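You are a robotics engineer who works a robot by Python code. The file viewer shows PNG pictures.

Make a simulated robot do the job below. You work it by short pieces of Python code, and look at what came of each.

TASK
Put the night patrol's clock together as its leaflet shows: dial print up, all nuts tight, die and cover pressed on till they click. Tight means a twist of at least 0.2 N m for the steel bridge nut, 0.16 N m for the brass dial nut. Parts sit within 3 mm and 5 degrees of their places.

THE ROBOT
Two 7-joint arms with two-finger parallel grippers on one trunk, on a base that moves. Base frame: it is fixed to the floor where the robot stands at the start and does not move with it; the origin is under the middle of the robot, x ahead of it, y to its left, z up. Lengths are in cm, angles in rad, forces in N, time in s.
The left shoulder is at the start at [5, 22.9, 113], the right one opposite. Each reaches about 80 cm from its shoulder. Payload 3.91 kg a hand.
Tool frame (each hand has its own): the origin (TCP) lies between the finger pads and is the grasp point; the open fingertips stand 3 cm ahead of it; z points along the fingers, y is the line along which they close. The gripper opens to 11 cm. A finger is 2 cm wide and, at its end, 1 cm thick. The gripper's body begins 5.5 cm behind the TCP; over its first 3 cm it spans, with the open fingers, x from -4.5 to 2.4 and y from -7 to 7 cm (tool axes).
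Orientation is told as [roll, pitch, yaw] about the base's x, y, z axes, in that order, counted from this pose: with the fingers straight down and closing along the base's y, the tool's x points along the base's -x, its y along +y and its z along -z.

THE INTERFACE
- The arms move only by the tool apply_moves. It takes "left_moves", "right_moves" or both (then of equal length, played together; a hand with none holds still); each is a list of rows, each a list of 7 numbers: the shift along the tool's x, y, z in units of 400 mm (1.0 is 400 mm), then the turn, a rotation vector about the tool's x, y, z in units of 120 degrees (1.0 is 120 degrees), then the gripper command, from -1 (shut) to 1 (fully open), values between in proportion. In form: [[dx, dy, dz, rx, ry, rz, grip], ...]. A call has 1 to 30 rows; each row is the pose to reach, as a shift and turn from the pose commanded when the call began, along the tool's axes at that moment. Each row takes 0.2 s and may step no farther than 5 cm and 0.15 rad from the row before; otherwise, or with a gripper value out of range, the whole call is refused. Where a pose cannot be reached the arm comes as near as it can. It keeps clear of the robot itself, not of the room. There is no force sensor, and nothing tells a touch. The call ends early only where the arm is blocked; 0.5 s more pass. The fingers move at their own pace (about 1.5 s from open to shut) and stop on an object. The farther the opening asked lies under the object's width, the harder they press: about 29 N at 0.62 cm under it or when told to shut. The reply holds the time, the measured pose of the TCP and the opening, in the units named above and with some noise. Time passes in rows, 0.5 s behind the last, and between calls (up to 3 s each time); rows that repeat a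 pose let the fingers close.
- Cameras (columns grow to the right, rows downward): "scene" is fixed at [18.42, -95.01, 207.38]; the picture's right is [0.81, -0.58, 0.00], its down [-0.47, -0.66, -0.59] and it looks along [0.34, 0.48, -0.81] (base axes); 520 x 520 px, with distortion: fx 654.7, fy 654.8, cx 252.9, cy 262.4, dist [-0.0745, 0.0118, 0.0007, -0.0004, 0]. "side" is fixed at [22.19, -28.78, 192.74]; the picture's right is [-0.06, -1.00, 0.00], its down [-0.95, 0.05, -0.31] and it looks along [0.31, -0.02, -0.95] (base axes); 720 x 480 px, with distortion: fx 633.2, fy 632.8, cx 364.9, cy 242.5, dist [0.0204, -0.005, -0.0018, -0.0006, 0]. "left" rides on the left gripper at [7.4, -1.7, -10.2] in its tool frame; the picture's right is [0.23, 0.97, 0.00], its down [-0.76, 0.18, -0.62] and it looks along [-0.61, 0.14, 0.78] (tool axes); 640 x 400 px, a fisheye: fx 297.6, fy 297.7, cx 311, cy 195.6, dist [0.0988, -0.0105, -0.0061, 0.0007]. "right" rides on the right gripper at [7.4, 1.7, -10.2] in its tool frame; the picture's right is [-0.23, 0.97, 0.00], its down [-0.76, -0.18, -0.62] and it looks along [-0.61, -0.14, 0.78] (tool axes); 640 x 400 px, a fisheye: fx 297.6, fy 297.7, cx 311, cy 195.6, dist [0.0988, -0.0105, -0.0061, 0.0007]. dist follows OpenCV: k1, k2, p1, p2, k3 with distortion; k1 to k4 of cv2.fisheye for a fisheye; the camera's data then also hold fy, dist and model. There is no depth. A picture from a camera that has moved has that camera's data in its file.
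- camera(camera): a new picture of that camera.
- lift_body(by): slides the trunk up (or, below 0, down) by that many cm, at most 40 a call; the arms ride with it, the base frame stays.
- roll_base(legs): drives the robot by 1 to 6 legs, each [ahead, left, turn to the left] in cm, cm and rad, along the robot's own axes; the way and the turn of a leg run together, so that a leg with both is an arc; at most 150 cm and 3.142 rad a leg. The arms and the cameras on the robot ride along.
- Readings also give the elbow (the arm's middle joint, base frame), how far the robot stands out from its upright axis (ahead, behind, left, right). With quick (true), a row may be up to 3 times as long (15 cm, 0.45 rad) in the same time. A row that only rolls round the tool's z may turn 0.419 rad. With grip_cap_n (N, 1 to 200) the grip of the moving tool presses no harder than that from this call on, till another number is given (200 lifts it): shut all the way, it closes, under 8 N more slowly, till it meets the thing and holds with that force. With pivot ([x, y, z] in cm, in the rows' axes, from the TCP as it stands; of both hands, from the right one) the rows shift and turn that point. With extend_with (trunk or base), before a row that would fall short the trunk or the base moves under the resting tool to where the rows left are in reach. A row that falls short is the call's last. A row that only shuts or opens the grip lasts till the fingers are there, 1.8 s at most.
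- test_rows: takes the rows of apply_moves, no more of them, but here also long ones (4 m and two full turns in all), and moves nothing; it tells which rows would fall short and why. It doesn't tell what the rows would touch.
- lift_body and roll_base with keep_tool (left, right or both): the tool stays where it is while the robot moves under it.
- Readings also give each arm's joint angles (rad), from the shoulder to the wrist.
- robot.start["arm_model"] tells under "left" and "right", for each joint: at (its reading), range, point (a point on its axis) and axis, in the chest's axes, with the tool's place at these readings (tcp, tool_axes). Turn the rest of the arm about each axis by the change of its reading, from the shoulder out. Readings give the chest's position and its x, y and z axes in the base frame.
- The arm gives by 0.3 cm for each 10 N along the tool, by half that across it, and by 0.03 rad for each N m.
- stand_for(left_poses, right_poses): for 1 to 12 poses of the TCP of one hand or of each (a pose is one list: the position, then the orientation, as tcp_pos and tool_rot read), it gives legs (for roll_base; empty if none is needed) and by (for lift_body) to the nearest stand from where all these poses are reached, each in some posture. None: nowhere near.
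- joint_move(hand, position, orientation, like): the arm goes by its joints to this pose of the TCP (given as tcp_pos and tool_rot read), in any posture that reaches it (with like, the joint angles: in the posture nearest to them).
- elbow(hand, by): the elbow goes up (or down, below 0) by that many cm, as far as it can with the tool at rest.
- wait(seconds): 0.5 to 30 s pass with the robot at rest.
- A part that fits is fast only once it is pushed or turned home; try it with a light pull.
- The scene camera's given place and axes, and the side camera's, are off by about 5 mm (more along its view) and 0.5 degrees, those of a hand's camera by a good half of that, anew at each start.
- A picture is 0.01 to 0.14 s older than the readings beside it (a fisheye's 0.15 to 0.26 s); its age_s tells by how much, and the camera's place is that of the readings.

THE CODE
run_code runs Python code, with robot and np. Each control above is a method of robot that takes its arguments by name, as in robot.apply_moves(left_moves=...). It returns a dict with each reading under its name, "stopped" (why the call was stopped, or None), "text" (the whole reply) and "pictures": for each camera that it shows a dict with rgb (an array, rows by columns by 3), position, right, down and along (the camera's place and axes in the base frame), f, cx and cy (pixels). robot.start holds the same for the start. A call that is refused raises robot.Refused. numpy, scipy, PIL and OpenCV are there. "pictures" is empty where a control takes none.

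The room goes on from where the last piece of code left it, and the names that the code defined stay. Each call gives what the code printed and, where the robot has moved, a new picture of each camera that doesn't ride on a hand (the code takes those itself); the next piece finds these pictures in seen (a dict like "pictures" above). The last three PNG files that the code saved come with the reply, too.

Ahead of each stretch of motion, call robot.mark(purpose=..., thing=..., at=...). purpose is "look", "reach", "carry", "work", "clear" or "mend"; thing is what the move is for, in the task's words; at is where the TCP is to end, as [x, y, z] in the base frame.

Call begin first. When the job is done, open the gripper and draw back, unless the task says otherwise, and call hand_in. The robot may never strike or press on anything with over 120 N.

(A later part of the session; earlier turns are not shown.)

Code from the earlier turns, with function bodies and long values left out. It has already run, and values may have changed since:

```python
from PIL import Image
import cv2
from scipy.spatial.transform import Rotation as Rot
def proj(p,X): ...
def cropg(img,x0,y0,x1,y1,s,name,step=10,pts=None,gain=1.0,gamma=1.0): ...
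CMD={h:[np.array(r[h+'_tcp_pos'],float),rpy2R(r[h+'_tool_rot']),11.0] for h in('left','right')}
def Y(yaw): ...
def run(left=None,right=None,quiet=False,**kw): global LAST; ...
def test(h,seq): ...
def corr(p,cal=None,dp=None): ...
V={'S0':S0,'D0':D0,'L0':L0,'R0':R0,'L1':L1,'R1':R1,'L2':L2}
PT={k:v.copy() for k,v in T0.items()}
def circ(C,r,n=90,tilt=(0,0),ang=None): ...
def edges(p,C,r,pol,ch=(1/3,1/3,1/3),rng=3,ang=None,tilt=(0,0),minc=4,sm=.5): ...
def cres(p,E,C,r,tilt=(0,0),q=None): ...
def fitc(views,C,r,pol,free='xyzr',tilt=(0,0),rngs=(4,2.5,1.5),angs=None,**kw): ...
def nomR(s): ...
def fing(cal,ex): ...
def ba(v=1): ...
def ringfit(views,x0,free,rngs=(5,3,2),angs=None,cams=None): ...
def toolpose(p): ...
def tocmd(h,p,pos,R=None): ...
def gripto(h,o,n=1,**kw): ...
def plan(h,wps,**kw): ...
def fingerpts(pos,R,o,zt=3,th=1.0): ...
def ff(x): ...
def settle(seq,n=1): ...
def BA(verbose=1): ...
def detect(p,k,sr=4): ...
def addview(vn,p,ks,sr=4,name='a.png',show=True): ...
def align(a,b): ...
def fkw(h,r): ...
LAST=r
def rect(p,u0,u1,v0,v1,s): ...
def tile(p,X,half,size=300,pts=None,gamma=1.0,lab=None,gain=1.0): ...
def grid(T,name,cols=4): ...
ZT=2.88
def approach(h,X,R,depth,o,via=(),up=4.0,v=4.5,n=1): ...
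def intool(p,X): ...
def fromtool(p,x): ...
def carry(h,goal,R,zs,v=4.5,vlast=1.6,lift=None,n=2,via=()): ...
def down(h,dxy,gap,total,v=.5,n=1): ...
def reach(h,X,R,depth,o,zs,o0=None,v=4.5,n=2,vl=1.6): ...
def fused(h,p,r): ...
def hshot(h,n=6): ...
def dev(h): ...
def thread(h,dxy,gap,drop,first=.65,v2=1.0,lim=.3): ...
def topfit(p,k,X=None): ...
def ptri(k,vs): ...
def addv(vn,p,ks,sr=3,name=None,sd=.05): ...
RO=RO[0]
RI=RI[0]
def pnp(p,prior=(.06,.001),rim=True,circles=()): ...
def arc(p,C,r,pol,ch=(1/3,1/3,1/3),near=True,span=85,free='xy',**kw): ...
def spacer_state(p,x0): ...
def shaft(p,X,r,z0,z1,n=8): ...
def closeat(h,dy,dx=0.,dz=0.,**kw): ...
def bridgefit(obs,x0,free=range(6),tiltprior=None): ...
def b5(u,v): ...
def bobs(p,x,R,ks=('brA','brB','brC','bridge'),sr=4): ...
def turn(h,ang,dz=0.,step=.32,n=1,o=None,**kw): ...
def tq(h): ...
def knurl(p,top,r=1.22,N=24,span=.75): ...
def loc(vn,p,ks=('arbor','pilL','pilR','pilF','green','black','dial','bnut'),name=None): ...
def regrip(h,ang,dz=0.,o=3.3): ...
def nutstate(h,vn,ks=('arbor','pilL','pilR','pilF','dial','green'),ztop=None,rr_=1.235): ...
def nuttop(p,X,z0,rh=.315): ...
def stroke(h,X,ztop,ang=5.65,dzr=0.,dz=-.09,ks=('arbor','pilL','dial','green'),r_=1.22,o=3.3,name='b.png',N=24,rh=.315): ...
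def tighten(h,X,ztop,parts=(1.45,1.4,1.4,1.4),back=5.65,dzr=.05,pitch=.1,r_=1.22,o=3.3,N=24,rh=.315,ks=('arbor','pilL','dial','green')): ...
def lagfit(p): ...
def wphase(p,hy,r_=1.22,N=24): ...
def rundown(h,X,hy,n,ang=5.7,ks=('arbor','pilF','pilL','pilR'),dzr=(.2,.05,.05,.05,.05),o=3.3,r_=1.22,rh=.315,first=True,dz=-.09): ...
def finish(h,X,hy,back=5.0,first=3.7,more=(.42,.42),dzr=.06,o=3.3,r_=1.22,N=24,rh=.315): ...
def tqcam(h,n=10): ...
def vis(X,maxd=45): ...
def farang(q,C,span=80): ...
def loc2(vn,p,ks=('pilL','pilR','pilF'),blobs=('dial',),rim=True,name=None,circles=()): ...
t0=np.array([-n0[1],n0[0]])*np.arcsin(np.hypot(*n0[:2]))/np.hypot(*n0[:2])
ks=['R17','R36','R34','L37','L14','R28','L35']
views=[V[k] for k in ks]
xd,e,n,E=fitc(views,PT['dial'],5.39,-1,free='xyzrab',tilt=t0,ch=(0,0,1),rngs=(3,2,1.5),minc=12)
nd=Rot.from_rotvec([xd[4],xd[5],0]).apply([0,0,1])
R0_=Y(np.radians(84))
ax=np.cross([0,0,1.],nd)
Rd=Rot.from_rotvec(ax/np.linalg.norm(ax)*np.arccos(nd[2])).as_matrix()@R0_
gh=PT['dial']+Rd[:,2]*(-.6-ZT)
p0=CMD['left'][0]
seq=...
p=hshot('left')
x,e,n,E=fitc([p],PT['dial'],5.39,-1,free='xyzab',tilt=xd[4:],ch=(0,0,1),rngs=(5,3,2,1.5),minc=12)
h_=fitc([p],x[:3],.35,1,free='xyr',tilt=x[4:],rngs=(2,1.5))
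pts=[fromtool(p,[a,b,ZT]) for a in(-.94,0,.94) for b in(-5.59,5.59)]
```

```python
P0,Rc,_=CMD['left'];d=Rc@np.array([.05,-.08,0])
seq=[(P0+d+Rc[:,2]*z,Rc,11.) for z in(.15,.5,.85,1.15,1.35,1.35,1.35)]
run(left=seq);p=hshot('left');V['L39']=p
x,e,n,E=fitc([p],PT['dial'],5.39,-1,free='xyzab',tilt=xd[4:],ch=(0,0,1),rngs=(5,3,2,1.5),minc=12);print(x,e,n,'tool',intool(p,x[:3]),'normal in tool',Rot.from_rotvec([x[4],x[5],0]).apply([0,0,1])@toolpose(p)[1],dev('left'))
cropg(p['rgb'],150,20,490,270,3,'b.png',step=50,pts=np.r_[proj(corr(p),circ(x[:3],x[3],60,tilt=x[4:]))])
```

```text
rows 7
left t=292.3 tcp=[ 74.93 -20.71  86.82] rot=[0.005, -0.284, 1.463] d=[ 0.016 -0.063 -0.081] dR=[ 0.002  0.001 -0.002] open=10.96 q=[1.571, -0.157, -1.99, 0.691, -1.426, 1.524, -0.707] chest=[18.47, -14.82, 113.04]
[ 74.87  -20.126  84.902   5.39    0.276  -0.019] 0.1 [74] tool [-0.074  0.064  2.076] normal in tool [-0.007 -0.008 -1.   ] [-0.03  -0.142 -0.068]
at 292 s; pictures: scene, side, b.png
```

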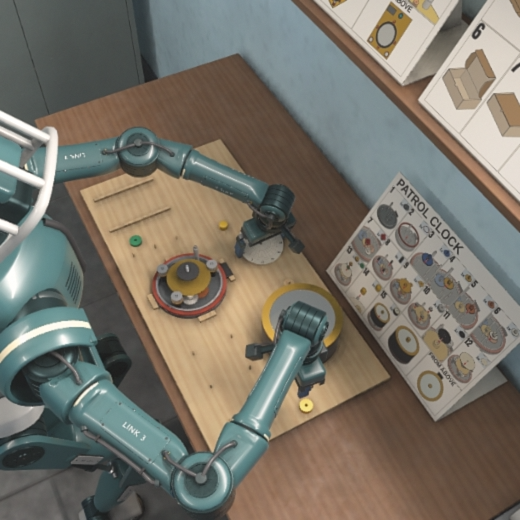

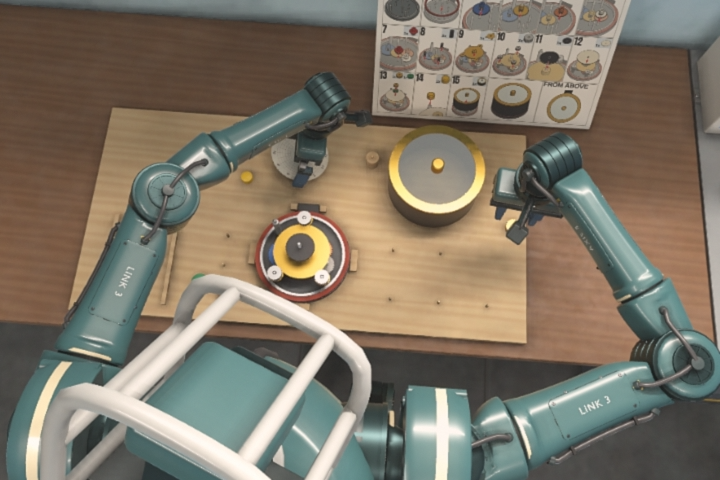

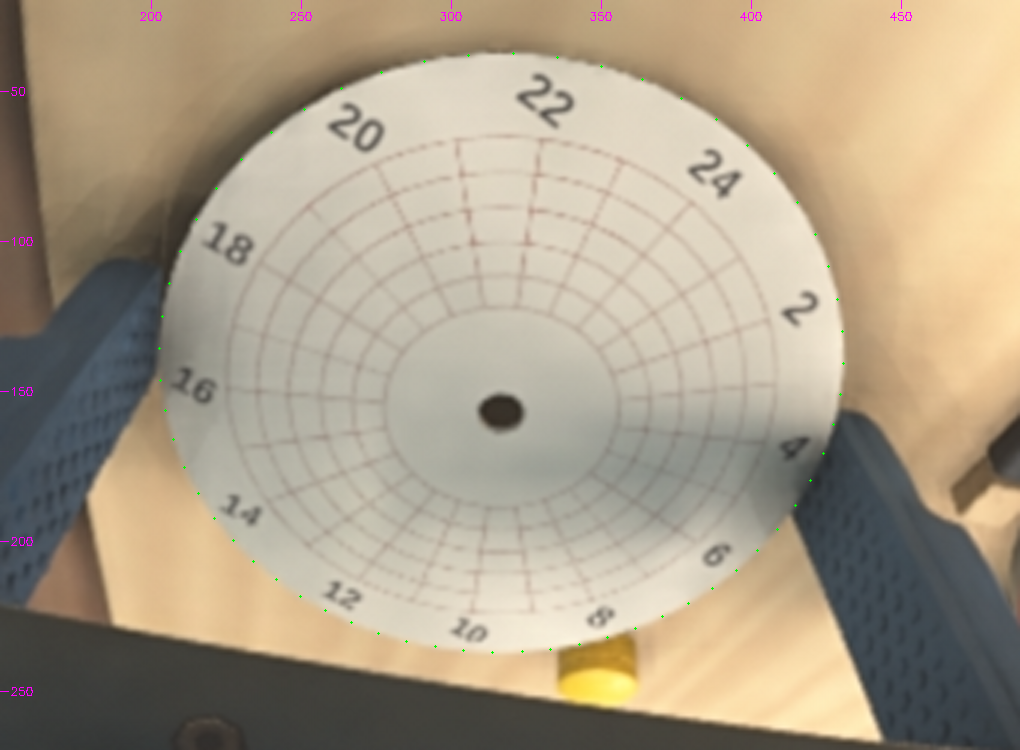

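```python
gripto('left',0.,n=2);p=hshot('left')
def dialfit(p,c,tilt=None):
    tp,Rt=toolpose(p);n_=-Rt[:,2]
    t_=np.array([-n_[1],n_[0]]);t_=t_*np.arcsin(np.hypot(*t_))/max(1e-9,np.hypot(*t_)) if tilt is None else tilt
    x,e,n,E=fitc([p],c,5.39,-1,free='xyzab',tilt=t_,ch=(0,0,1),rngs=(5,3,2,1.5),minc=12);nn=Rot.from_rotvec([x[4],x[5],0]).apply([0,0,1])
    h_=fitc([p],x[:3],.34,1,free='xyr',tilt=x[4:],rngs=(2,1.5))
    print('dial',x,e,n,'tool',intool(p,x[:3]),'normal in tool',nn@Rt,'hole',intool(p,h_[0][:3]),h_[0][3]);return x,nn@Rt,intool(p,h_[0][:3])
x,nt,hy=dialfit(p,fromtool(p,[-.07,.02,2.07]));print(dev('left'))
cropg(p['rgb'],150,20,490,270,3,'b.png',step=50,pts=np.r_[proj(corr(p),circ(x[:3],x[3],60,tilt=x[4:]))])
```

```text
rows 2
left t=293.1 tcp=[ 74.93 -20.72  86.83] rot=[0.005, -0.284, 1.463] d=[ 0.016 -0.073 -0.071] dR=[ 0.002  0.001 -0.002] open=10.67 q=[1.571, -0.157, -1.99, 0.691, -1.426, 1.524, -0.707] chest=[18.48, -14.82, 113.04]
dial [ 74.937 -20.133  84.895   5.39    0.276  -0.019] 0.1 [74] tool [-0.077  0.002  2.088] normal in tool [-0.008 -0.008 -1.   ] hole [-0.058 -0.004  2.082] 0.3403809740986279
[-0.023 -0.149 -0.065]
at 293 s; pictures: scene, side, b.png
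```

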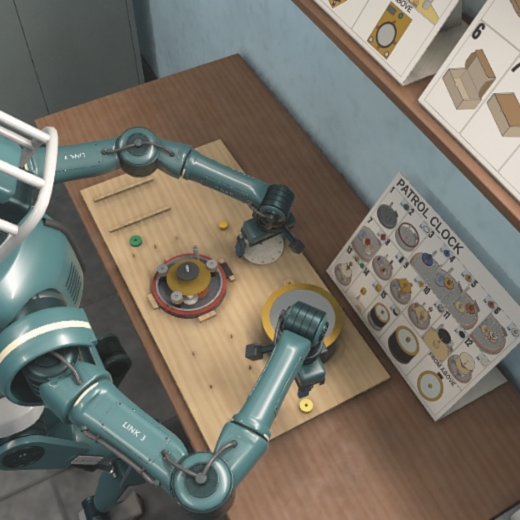

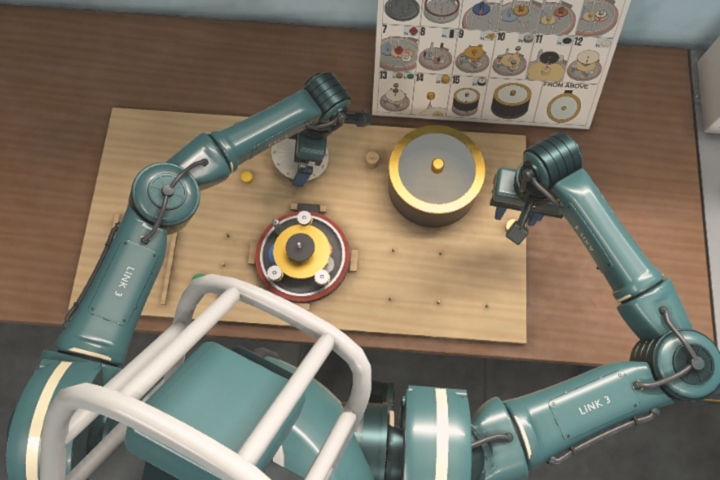

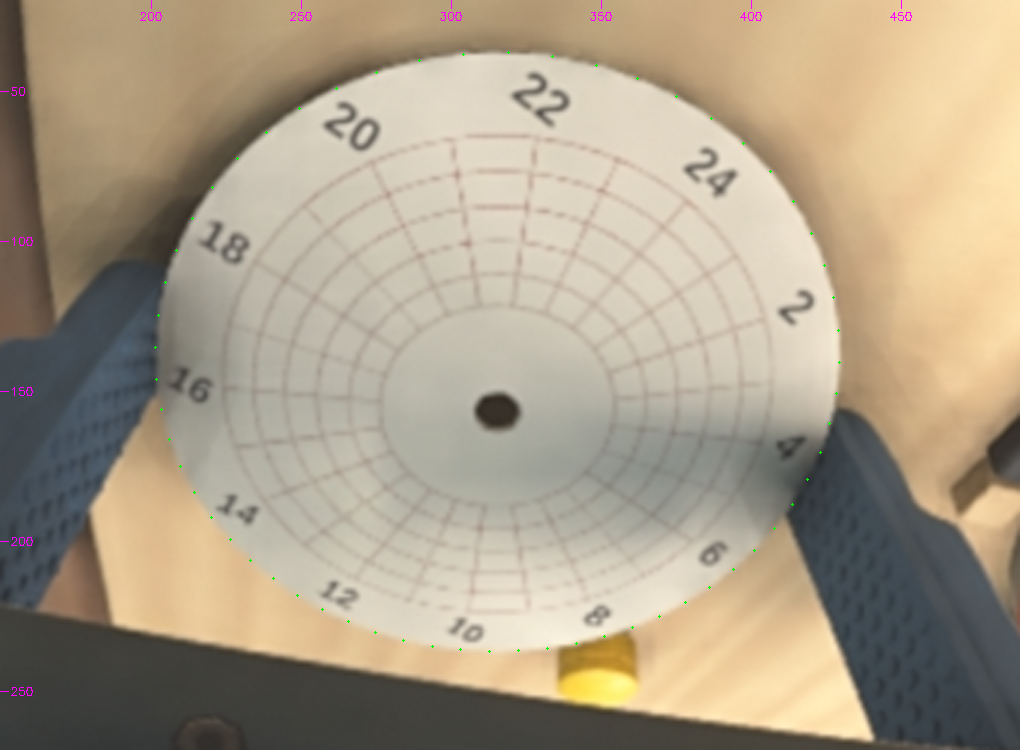

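```python
Rl=align(Y(np.radians(83))@nt/np.linalg.norm(nt)*.0+Y(np.radians(83))@(np.array([-.006,-.005,-1.])/np.linalg.norm([-.006,-.005,-1.])),np.array([0,0,1.]))@Y(np.radians(83))
goal=np.r_[PT['arbor'][:2],PT['arbor'][2]+.45+.2]-Rl@hy;P0,Rc,_=CMD['left']
seq=settle(plan('left',[(P0-Rc[:,2]*3,None,None,1.8),(np.r_[69.5,-20.5,96.2],Rl,None,3.2),(np.r_[goal[:2],96.4],Rl,None,3.5),(goal,Rl,None,1.2)],blend=2.0),2)
print(goal,[s_[0].round(1).tolist() for s_ in seq]);test('left',seq)
robot.mark(purpose='carry',thing='dial',at=goal.round(1).tolist())
run(left=seq);p=hshot('left');PT['dial0']=PT.pop('dial')
x,nt,hy=dialfit(p,fromtool(p,hy));print(dev('left'))
Image.fromarray(cv2.resize(p['rgb'],None,fx=2,fy=2,interpolation=cv2.INTER_CUBIC)).save('b.png')
```

```text
[ 55.144 -19.923  94.353] [[74.9, -20.8, 87.6], [74.8, -21.3, 89.2], [73.9, -21.3, 90.9], [72.0, -21.0, 93.2], [70.0, -20.6, 95.4], [66.9, -20.4, 96.2], [63.6, -20.3, 96.3], [60.2, -20.1, 96.3], [57.1, -20.0, 96.4], [55.4, -19.9, 96.1], [55.1, -19.9, 95.0], [55.1, -19.9, 94.4], [55.1, -19.9, 94.4], [55.1, -19.9, 94.4]]
test 14 every row is in reach
rows 14
left t=296.0 tcp=[ 55.12 -19.84  94.34] rot=[-0.004, -0.006, 1.453] d=[-0.024  0.083 -0.013] dR=[0.    0.001 0.004] open=10.67 q=[1.862, 0.251, -1.861, 1.871, -1.36, 1.293, -0.002] chest=[18.49, -14.82, 113.0]
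dial [ 55.153 -19.873  92.214   5.39    0.003   0.003] 0.11 [82] tool [-0.053  0.007  2.086] normal in tool [-0.002 -0.004 -1.   ] hole [-0.039 -0.016  2.086] 0.3193967990297457
[ 0.026 -0.028 -0.073]
at 296 s; pictures: scene, side, b.png
```

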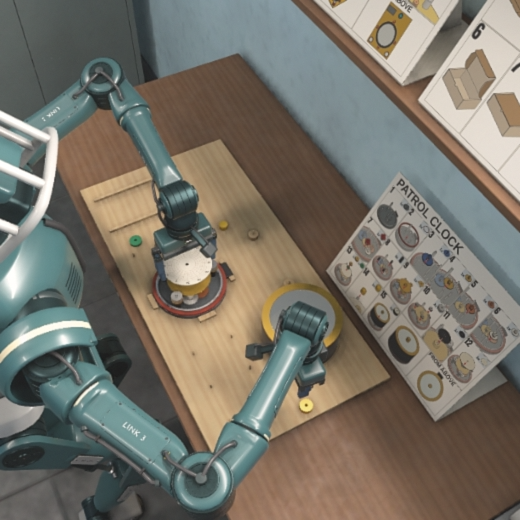

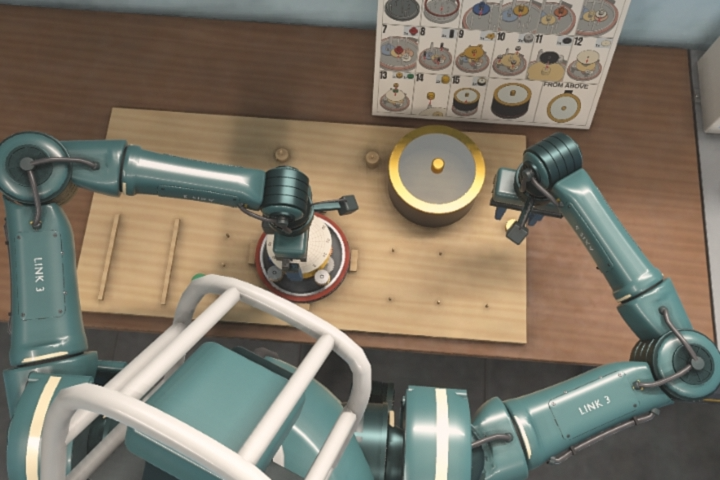

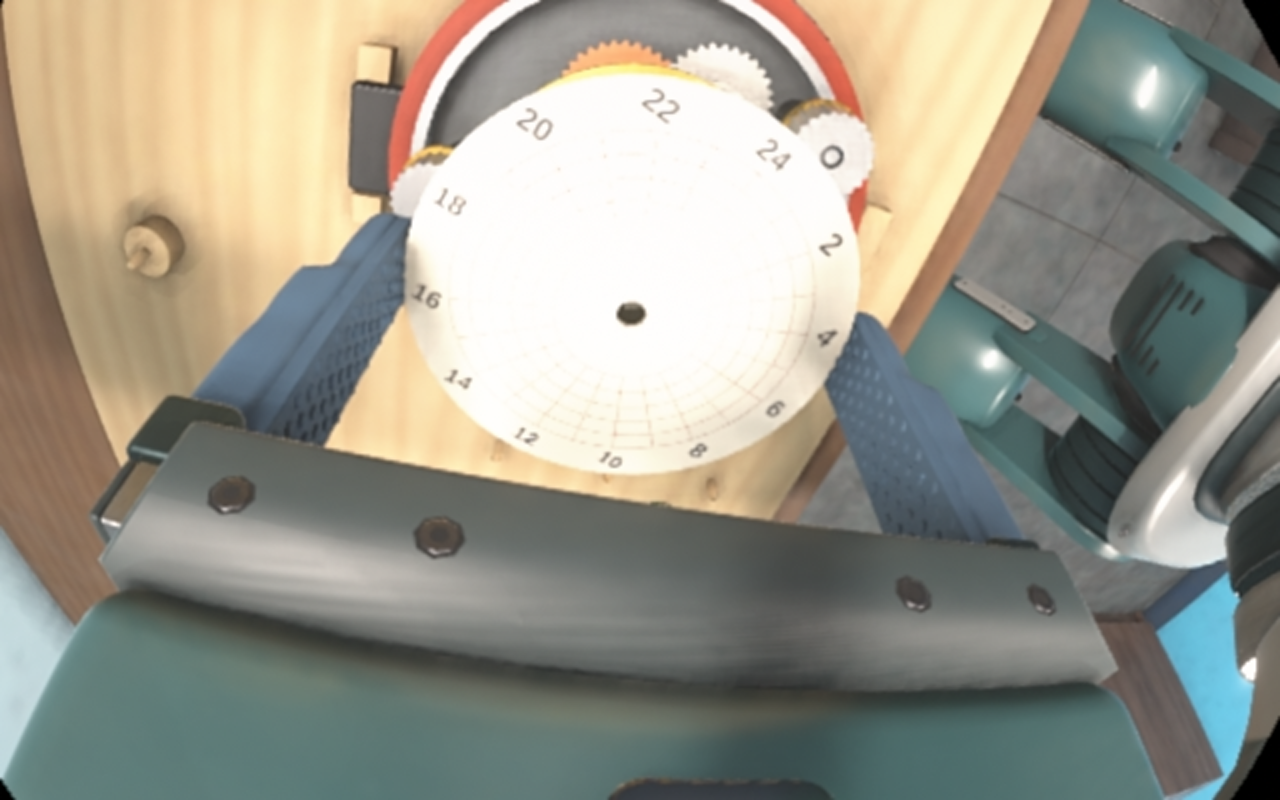

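```python
loc2('L40',p,ks=('pilR',),blobs=())
x,nt,hy2=dialfit(p,fromtool(p,hy));c=fromtool(p,(hy2+intool(p,x[:3]))/2);print(PT['arbor']-c,PT['arbor']-x[:3])
T=[tile(p,c,.9,500,pts=np.r_[circ(PT['arbor'],.21,16)],gamma=.6),tile(p,c,.9,500,gamma=.6)];grid(T,'a.png',2)
cropg(p['rgb'],180,0,450,130,5,'b.png',step=50,pts=np.r_[proj(corr(p),circ(RI[:3],RI[3],90)),proj(corr(p),circ(RO[:3],RO[3],90))])
```

```text
pnp dp [ 0.036 -0.062  0.03 ] [-0.312 -0.202 -0.057] rms 0.0 [] [(23, np.float64(0.61)), (24, np.float64(0.2))]
pilR [-0.27 -0.04] 0.09 0.207
pnp dp [ 0.031 -0.065  0.044] [-0.276 -0.206 -0.057] rms 0.06 [] [(23, np.float64(0.59)), (22, np.float64(0.21))]
dial [ 55.187 -19.941  92.257   5.39    0.002   0.003] 0.13 [82] tool [-0.053  0.008  2.086] normal in tool [-0.002 -0.004 -1.   ] hole [-0.038 -0.016  2.086] 0.31952108980415483
[-0.03   0.094 -0.635] [-0.019  0.086 -0.635]
at 296 s; pictures: a.png, b.png
```

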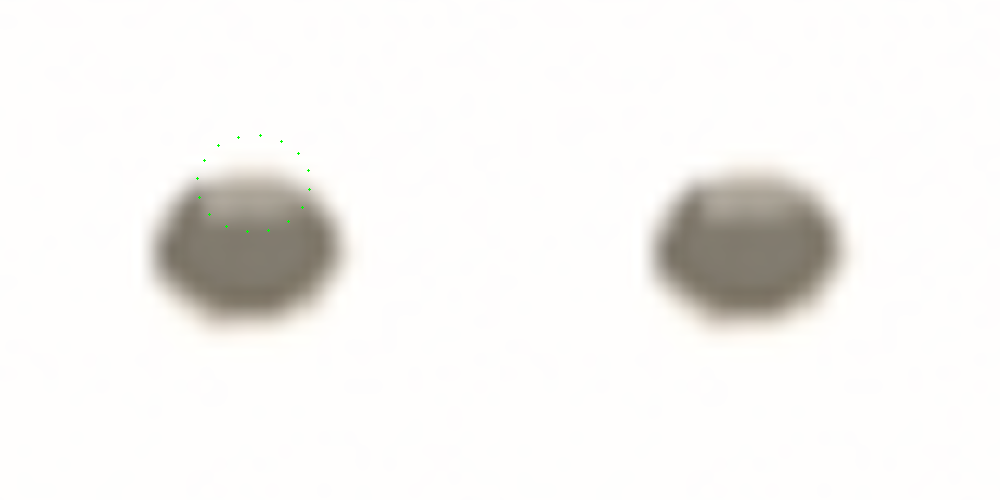

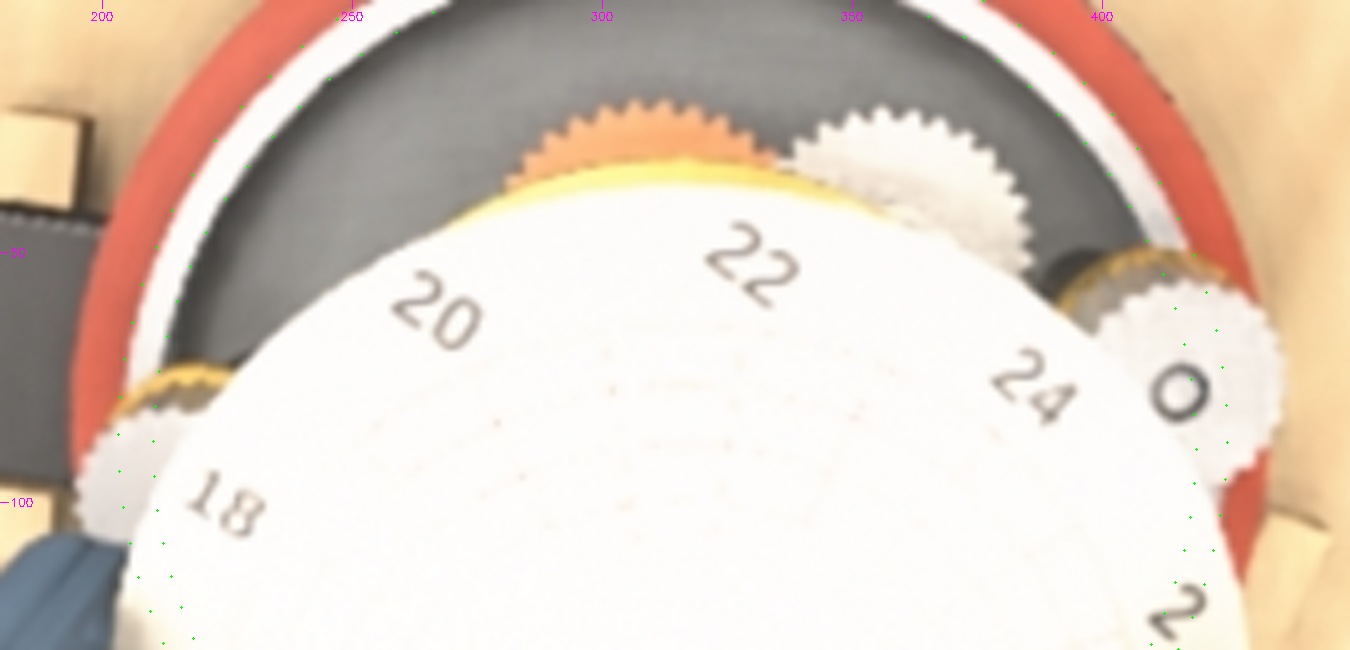

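```python
robot.mark(purpose='carry',thing='dial',at=[55.1,-19.85,92.0])
ok=thread('left',np.array([-.02,.06]),.43,2.38,first=.5,v2=.7,lim=.22)
p=hshot('left');loc2('L41',p,ks=('pilR','arbor'),blobs=());x,nt,hy2=dialfit(p,fromtool(p,hy))
cropg(p['rgb'],150,0,490,270,3,'b.png',step=50)
```

```text
dev [ 0.026 -0.028 -0.073] [ 0.029 -0.046 -0.025]
rows 5
left t=298.4 tcp=[ 55.06 -19.92  91.88] rot=[-0.004, -0.004, 1.453] d=[-0.064 -0.057 -0.093] dR=[-0.002  0.001  0.004] open=10.67 q=[1.822, 0.243, -1.894, 1.873, -1.41, 1.258, 0.014] chest=[18.47, -14.82, 113.0]
dev [-0.042 -0.081 -0.043]
pnp dp [ 0.029 -0.04   0.013] [-0.213 -0.211 -0.048] rms 0.0 [] [(27, np.float64(0.6)), (23, np.float64(0.29))]
pilR [0.16 0.73] 0.09 0.21
arbor [-0.16 -0.11] 0.11 0.185
pnp dp [ 0.028 -0.045  0.009] [-0.201 -0.5    0.372] rms 0.32 [] [(27, np.float64(0.55)), (23, np.float64(0.35))]
dial [ 55.145 -19.904  89.848   5.39   -0.      0.002] 0.11 [80] tool [-0.059  0.004  2.086] normal in tool [-0.003 -0.006 -1.   ] hole [-0.072 -0.006  2.086] 0.3600041134842469
at 298 s; pictures: scene, side, b.png
```

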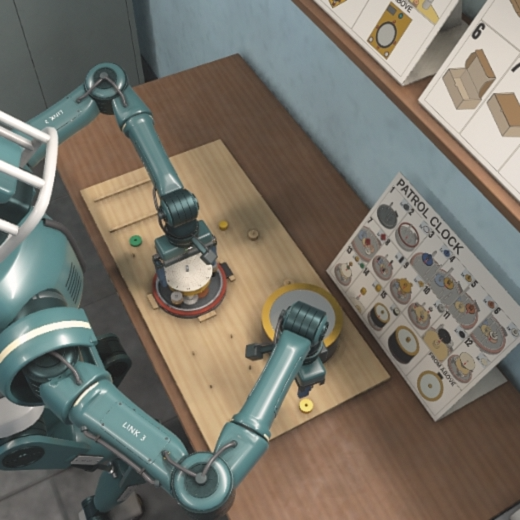

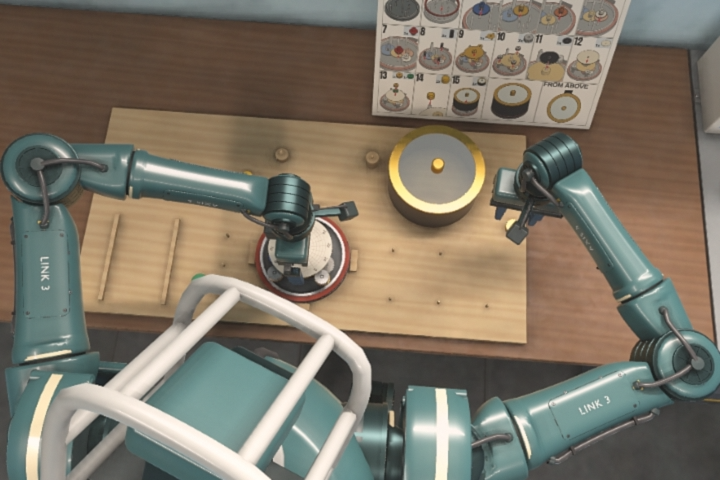

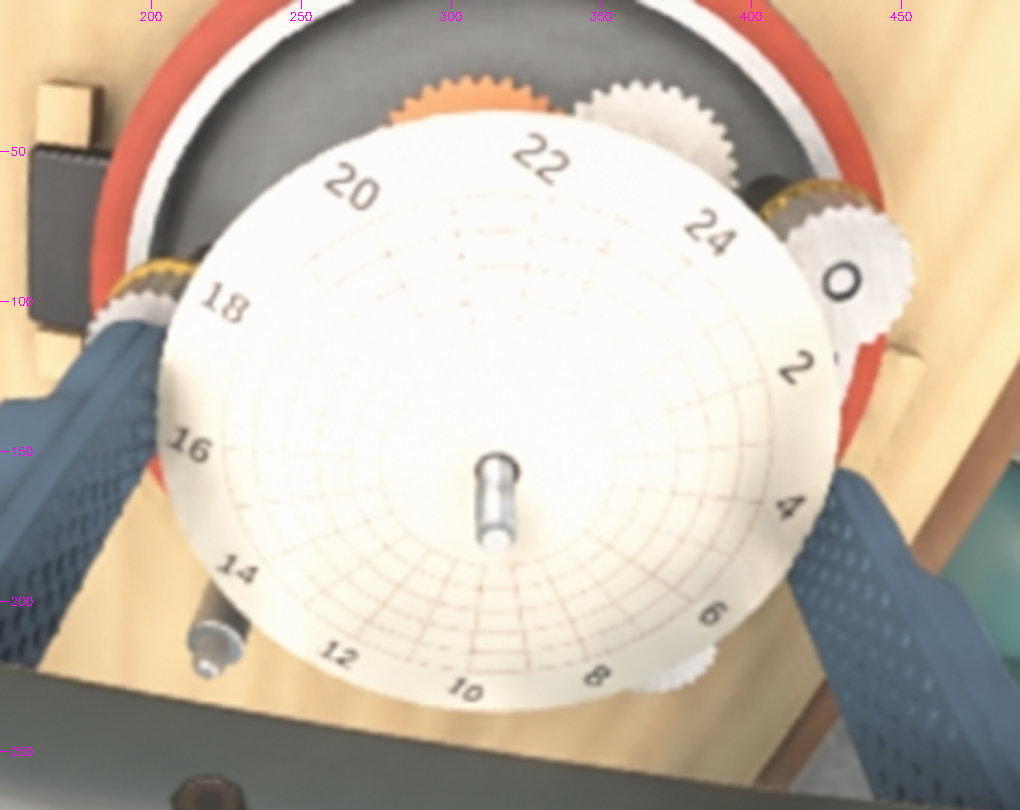

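```python
robot.mark(purpose='clear',thing='dial',at=[55.1,-19.85,96])
gripto('left',11.,n=2)
p=hshot('left');loc2('L42',p,ks=('pilR','arbor'),blobs=());x,nt,hy2=dialfit(p,fromtool(p,hy));xdial=x.copy()
vg=vis(PT['green'],30);print(vg);ks=[k for d,k in vg][:12]
views=[V[k] for k in ks]
xg,e,n,E=fitc(views,PT['green'],1.5,1,free='xyzrab',ch=(1,-.5,0),angs=[farang(q,PT['green'],85) for q in views],rngs=(4,2,1.5));print(xg,e,n)
grid([tile(V[k],PT['green'],2.5,380,gamma=.8,lab=k,pts=circ(xg[:3],xg[3],24,tilt=xg[4:])) for k in ks],'a.png',4)
```

```text
rows 2
left t=299.0 tcp=[ 55.06 -19.93  91.87] rot=[-0.004, -0.004, 1.453] d=[-0.064 -0.067 -0.103] dR=[-0.002  0.001  0.004] open=11.01 q=[1.822, 0.241, -1.894, 1.873, -1.41, 1.258, 0.014] chest=[18.48, -14.82, 113.0]
pnp dp [ 0.045 -0.031  0.01 ] [-0.182 -0.315 -0.084] rms 0.0 [] [(29, np.float64(0.48)), (24, np.float64(0.32))]
pilR [0.21 0.7 ] 0.08 0.208
arbor [-0.24 -0.09] 0.09 0.191
pnp dp [ 0.043 -0.034  0.005] [-0.129 -0.597  0.361] rms 0.32 [] [(29, np.float64(0.52)), (24, np.float64(0.37))]
dial [ 55.156 -19.92   89.776   5.39    0.003  -0.002] 0.1 [80] tool [-0.054 -0.006  2.145] normal in tool [ 0.001 -0.002 -1.   ] hole [-0.083 -0.008  2.145] 0.3604624098237691
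[(np.float64(16.5), 'L20'), (np.float64(16.8), 'L24'), (np.float64(18.9), 'L10'), (np.float64(19.0), 'L9'), (np.float64(19.8), 'L8'), (np.float64(24.0), 'R7'), (np.float64(25.5), 'R6'), (np.float64(25.8), 'L7'), (np.float64(26.0), 'R5'), (np.float64(27.2), 'L22'), (np.float64(29.3), 'R32'), (np.float64(29.3), 'R35'), (np.float64(29.5), 'R31'), (np.float64(30.0), 'R30')]
[51.587 -1.492 83.98   1.505  0.031 -0.005] 0.11 [43, 43, 43, 43, 43, 43, 43, 43, 43, 43, 43, 43]
at 299 s; pictures: scene, side, a.png
```

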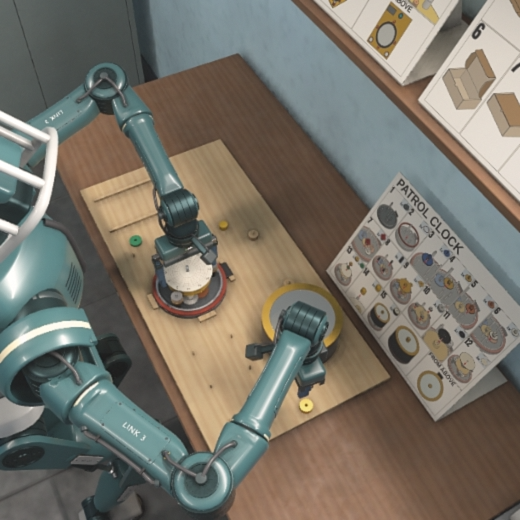

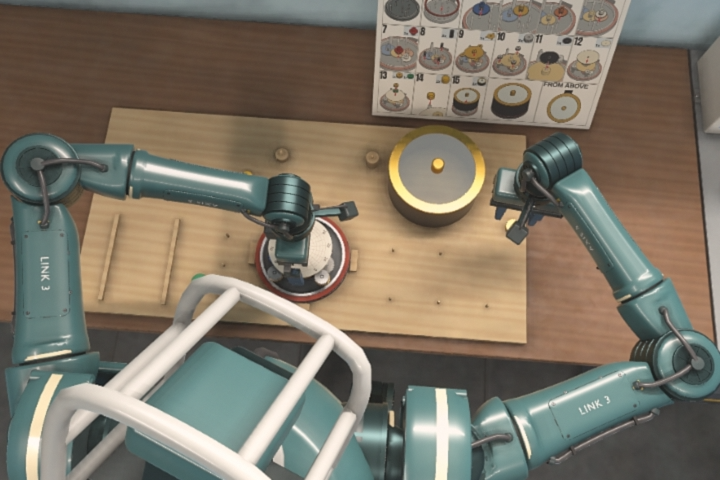

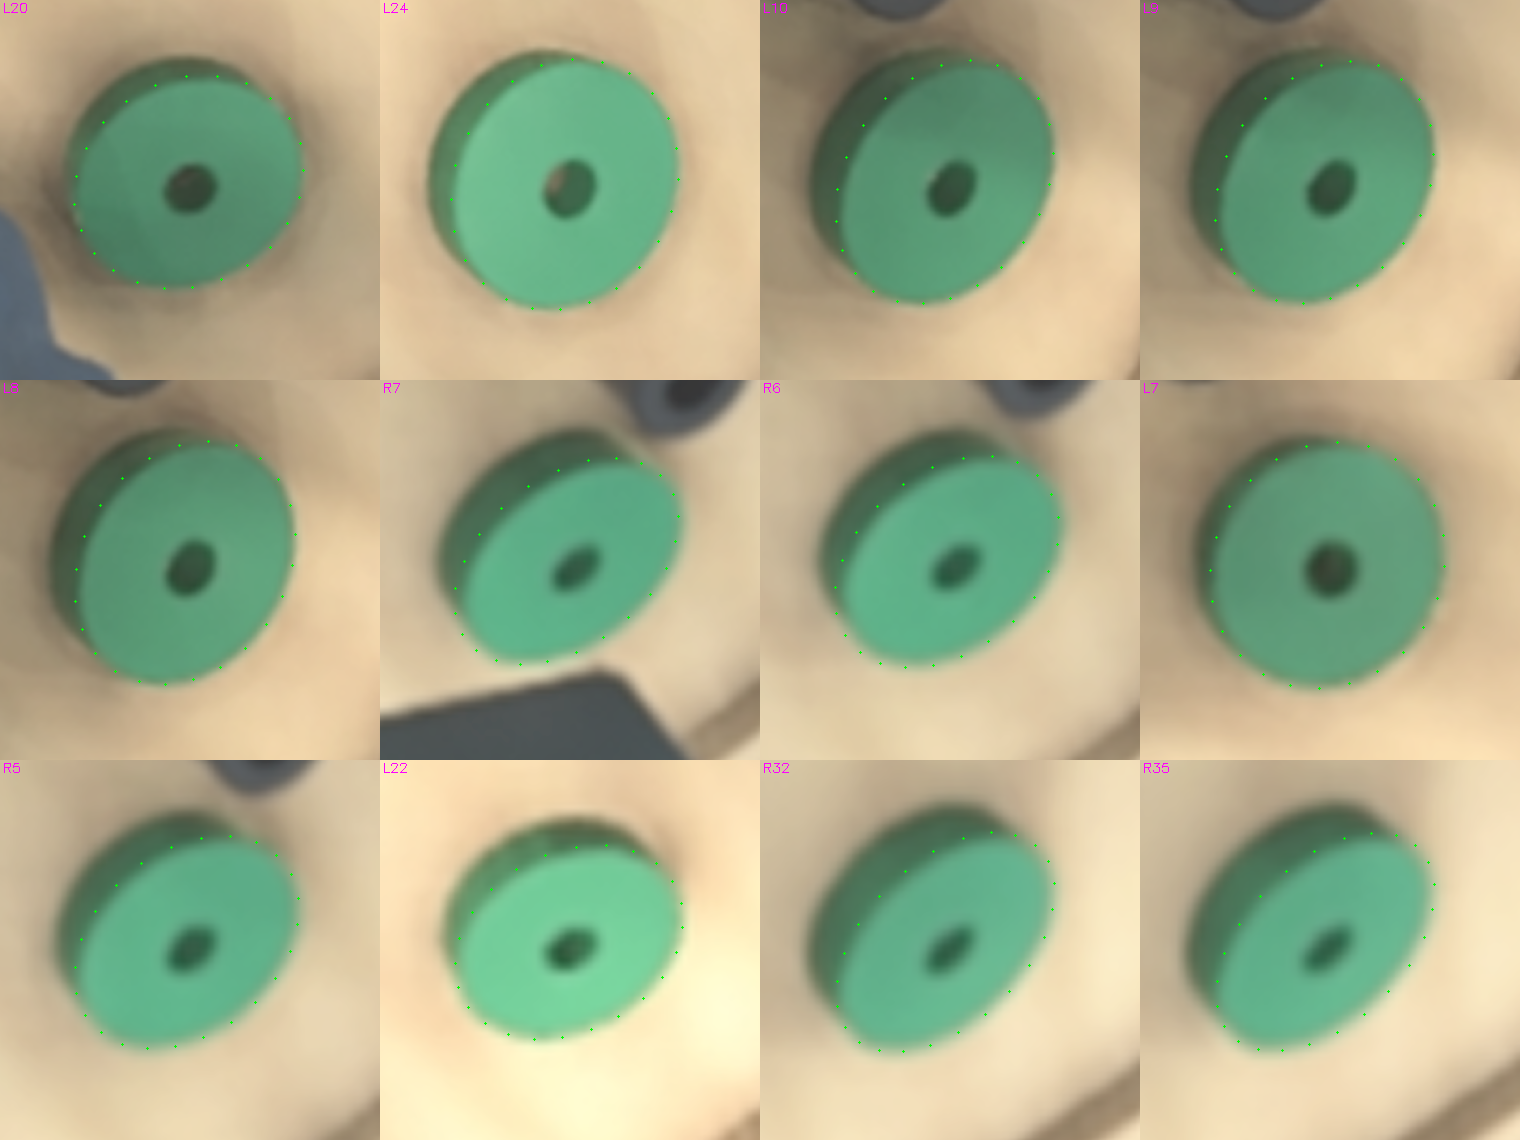

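```python
PT['green']=np.array([51.60,-1.51,84.06]);R=Y(np.radians(83));g=PT['green']+R[:,2]*(.55-ZT);p0=CMD['left'][0]
seq=settle(plan('left',[(p0+[0,0,1.3],None,None,1.2),(np.r_[p0[:2],95.6],None,None,3.0),(np.r_[53.8,-12,95.3],R,4.4,4.0),(np.r_[g[:2],91.],R,None,4.0),(g+[0,0,2.0],None,None,3.0),(g,None,None,1.2)],blend=2.0),2)
print([ (s_[0].round(1).tolist(),s_[2]) for s_ in seq]);test('left',seq)
robot.mark(purpose='reach',thing='green washer',at=g.round(1).tolist())
run(left=seq);p=hshot('left');V['L43']=p
x=fitc([p],PT['green'],.35,1,free='xyr',rngs=(5,3,1.5),minc=1,ch=(0,1,0));hy=intool(p,x[0][:3]);print(hy,x[0],x[1:3],dev('left'))
x2=fitc([p],x[0][:3],1.5,1,free='xyr',ch=(1,-.5,0),angs=[farang(p,PT['green'],70)],rngs=(4,2,1.5));print(intool(p,x2[0][:3]),x2[0],x2[1:3])
grid([tile(p,x[0][:3],3.5,600,gamma=.8,pts=np.r_[circ(x[0][:3],1.5,40),circ(x[0][:3],.35,12)])],'b.png',1)
```

```text
[([55.1, -19.9, 92.7], 11.0), ([55.1, -19.9, 94.0], 11.0), ([54.9, -18.4, 95.5], 4.4), ([54.2, -14.6, 95.4], 4.4), ([53.6, -10.9, 94.8], 4.4), ([52.8, -7.3, 93.4], 4.4), ([52.1, -3.8, 91.9], 4.4), ([51.6, -1.5, 90.0], 4.4), ([51.6, -1.5, 88.3], 4.4), ([51.6, -1.5, 87.1], 4.4), ([51.6, -1.5, 86.4], 4.4), ([51.6, -1.5, 86.4], 4.4), ([51.6, -1.5, 86.4], 4.4)]
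test 13 every row is in reach
rows 13
left t=301.8 tcp=[51.58 -1.49 86.29] rot=[0.002, 0.002, 1.451] d=[-0.02  0.02 -0.1 ] dR=[-0.002  0.002  0.002] open=4.36 q=[1.794, 0.857, -2.126, 2.339, -1.737, 1.192, -0.079] chest=[18.51, -14.78, 112.96]
[-0.064 -0.076  2.29 ] [51.642 -1.43  84.06   0.359  0.     0.   ] (np.float64(0.11), [90]) [ 0.008  0.012 -0.049]
[-0.059 -0.097  2.29 ] [51.663 -1.437 84.06   1.517  0.     0.   ] (np.float64(0.09), [36])
at 302 s; pictures: scene, side, b.png
```

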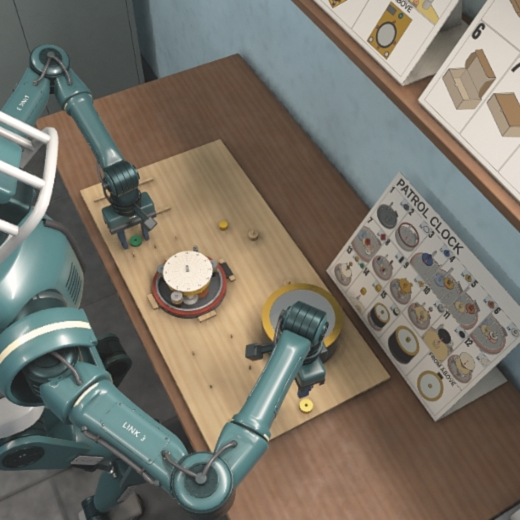

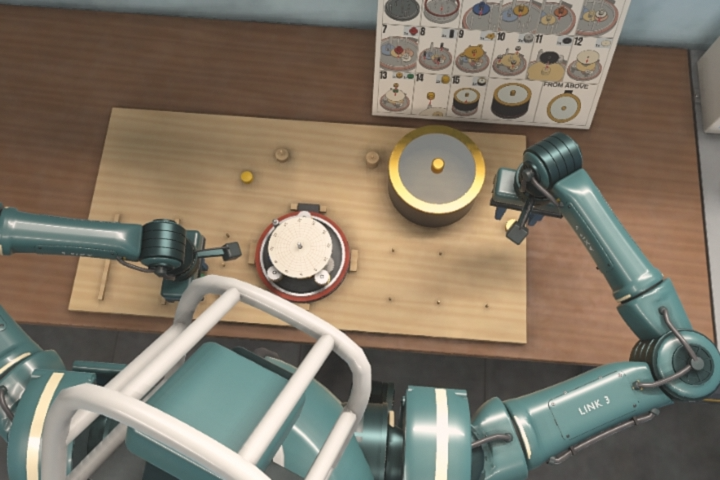

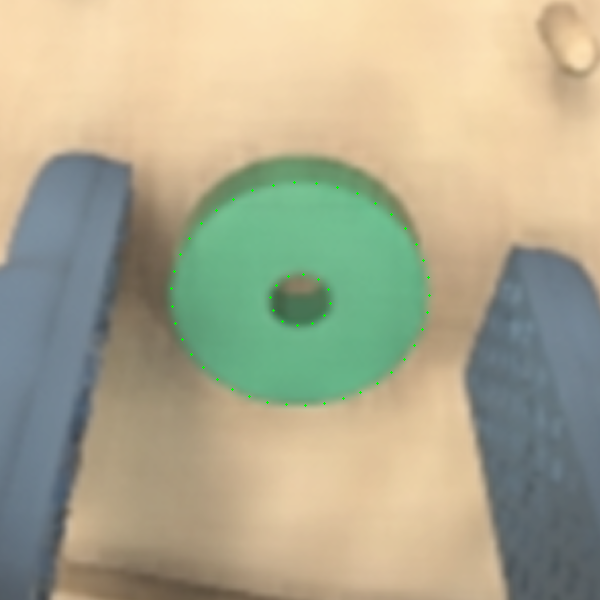

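```python
closeat('left',-.09,dx=-.04)
p=hshot('left');x=fitc([p],fromtool(p,[-.03,.015,2.3]),.35,1,free='xyr',rngs=(4,2,1.5),minc=1,ch=(0,1,0));hy=intool(p,x[0][:3]);print(hy,x[0],x[1:3],dev('left'))
if 2.7<LAST['left_opening']<3.1 and np.hypot(*hy[:2])<.25:
    R=Y(np.radians(83));goal=np.r_[PT['arbor'][:2],PT['arbor'][2]+.45+.78]-R@hy;p0=CMD['left'][0]
    seq=settle(plan('left',[(np.r_[p0[:2],90.5],None,None,2.5),(np.r_[53.2,-10.5,97.0],R,None,4.2),(np.r_[goal[:2],97.2],R,None,3.5),(goal,R,None,1.3)],blend=2.0),2)
    print(goal,[s_[0].round(1).tolist() for s_ in seq])
    robot.mark(purpose='carry',thing='green washer',at=goal.round(1).tolist())
    run(left=seq);p=hshot('left');PT.pop('green')
    DC=(np.r_[55.165,-19.87,89.78,5.39],-1,(0,0,1))
    loc2('L44',p,ks=('pilR',),blobs=())
    x=fitc([p],fromtool(p,hy),.35,1,free='xyr',rngs=(3,2,1.5),minc=1,ch=(0,1,0));print(intool(p,x[0][:3]),x[0],x[1:3],PT['arbor']-x[0][:3])
    x2=fitc([p],x[0][:3],1.5,1,free='xyr',ch=(1,-.5,0),angs=[farang(p,x[0][:3],60)],rngs=(4,2,1.5));print(intool(p,x2[0][:3]),x2[0],x2[1:3],dev('left'))
    xd2=fitc([p],xdial[:3],5.39,-1,free='xyz',ch=(0,0,1),rngs=(3,2,1.5),minc=12);print('dial',xd2[:3])
    Image.fromarray(cv2.resize(p['rgb'],None,fx=2,fy=2,interpolation=cv2.INTER_CUBIC)).save('b.png')
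```

```text
rows 2
left t=302.5 tcp=[51.66 -1.48 86.31] rot=[0.002, 0.002, 1.451] d=[-0.034  0.001 -0.08 ] dR=[-0.002  0.002  0.002] open=2.89 q=[1.792, 0.857, -2.126, 2.335, -1.735, 1.192, -0.082] chest=[18.5, -14.78, 112.96]
[-0.034  0.108  2.3  ] [51.556 -1.429 84.053  0.358  0.     0.   ] (np.float64(0.1), [90]) [-0.028  0.007 -0.091]
[ 55.27  -19.901  95.151] [[51.7, -1.5, 87.1], [51.7, -1.5, 89.1], [51.9, -2.6, 91.2], [52.3, -5.4, 93.3], [52.9, -8.5, 95.6], [53.5, -11.7, 97.0], [54.2, -14.8, 97.1], [54.8, -17.8, 97.2], [55.2, -19.7, 97.0], [55.3, -19.9, 95.8], [55.3, -19.9, 95.2], [55.3, -19.9, 95.2], [55.3, -19.9, 95.2]]
rows 13
left t=305.2 tcp=[ 55.32 -19.76  95.12] rot=[0.002, 0.002, 1.451] d=[ 0.05   0.141 -0.031] dR=[-0.002  0.002  0.002] open=2.88 q=[1.878, 0.262, -1.85, 1.869, -1.333, 1.302, -0.019] chest=[18.51, -14.77, 112.99]
pnp dp [ 0.009 -0.065  0.032] [-0.296 -0.058  0.002] rms 0.0 [] [(31, np.float64(0.49)), (31, np.float64(0.23))]
pilR [-0.01  0.59] 0.09 0.204
pnp dp [ 0.009 -0.082  0.015] [-0.223 -0.09   0.219] rms 0.16 [] [(31, np.float64(0.32)), (32, np.float64(0.35))]
[0.006 0.011 2.3  ] [ 55.292 -19.909  92.849   0.389   0.      0.   ] (np.float64(0.22), [90]) [-0.125  0.055 -1.227]
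[-0.047  0.022  2.3  ] [ 55.287 -19.855  92.849   1.501   0.      0.   ] (np.float64(0.11), [31]) [0.046 0.097 0.006]
dial (array([ 55.171, -19.934,  89.785,   5.39 ,   0.   ,   0.   ]), np.float64(0.11), [73])
at 305 s; pictures: scene, side, b.png
```

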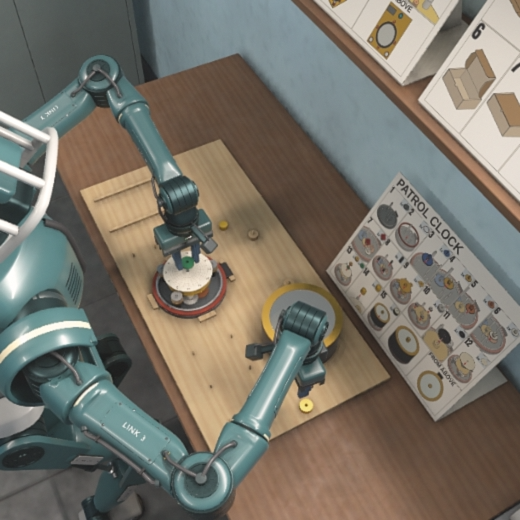

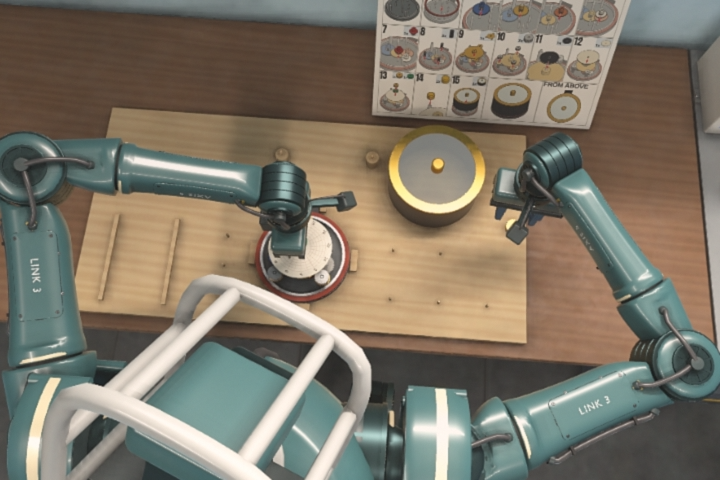

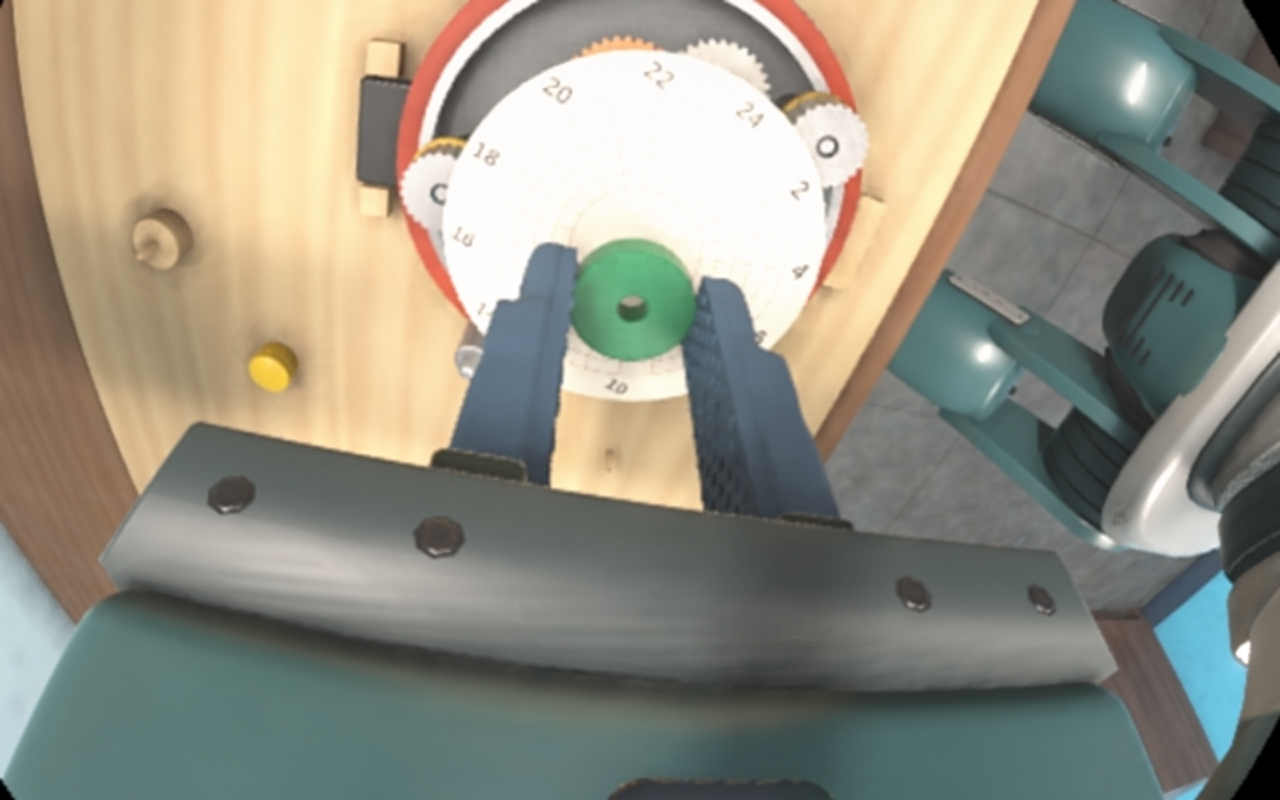

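```python
hy=np.array([-.04,.02,2.3]);e=PT['arbor']-fromtool(p,hy);print(e)
robot.mark(purpose='carry',thing='green washer',at=[55.15,-19.9,92.85])
ok=thread('left',e[:2],.45,2.3,first=.55,v2=.7,lim=.25)
p=hshot('left');loc2('L45',p,ks=('pilR','arbor'),blobs=())
x2=fitc([p],fromtool(p,hy),1.5,1,free='xyr',ch=(1,-.5,0),angs=[farang(p,x[0][:3],60)],rngs=(4,2,1.5));print(intool(p,x2[0][:3]),x2[0],x2[1:3],dev('left'))
grid([tile(p,fromtool(p,hy),3,600)],'b.png',1)
```

```text
[-0.121  0.008 -1.227]
dev [0.046 0.097 0.006] [0.083 0.013 0.018]
rows 5
left t=307.4 tcp=[ 55.13 -19.88  93.01] rot=[0.003, -0.003, 1.45] d=[-0.019  0.013  0.159] dR=[0.003 0.003 0.001] open=2.88 q=[1.841, 0.246, -1.881, 1.868, -1.379, 1.272, 0.0] chest=[18.49, -14.74, 112.99]
dev [ 0.007 -0.013  0.14 ]
pnp dp [ 0.029 -0.077  0.027] [-0.441 -0.107 -0.038] rms 0.0 [] [(30, np.float64(0.6)), (26, np.float64(0.3))]
pilR [-0.04 -0.04] 0.02 0.206
arbor [ 0.12 -1.17] 0.11 0.195
pnp dp [ 0.036 -0.067  0.071] [-0.45  -0.225  0.274] rms 0.29 [] [(29, np.float64(0.58)), (26, np.float64(0.22))]
[-0.04   0.016  2.3  ] [ 55.151 -19.908  90.733   1.512   0.      0.   ] (np.float64(0.1), [31]) [ 0.007 -0.013  0.14 ]
at 307 s; pictures: scene, side, b.png
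```

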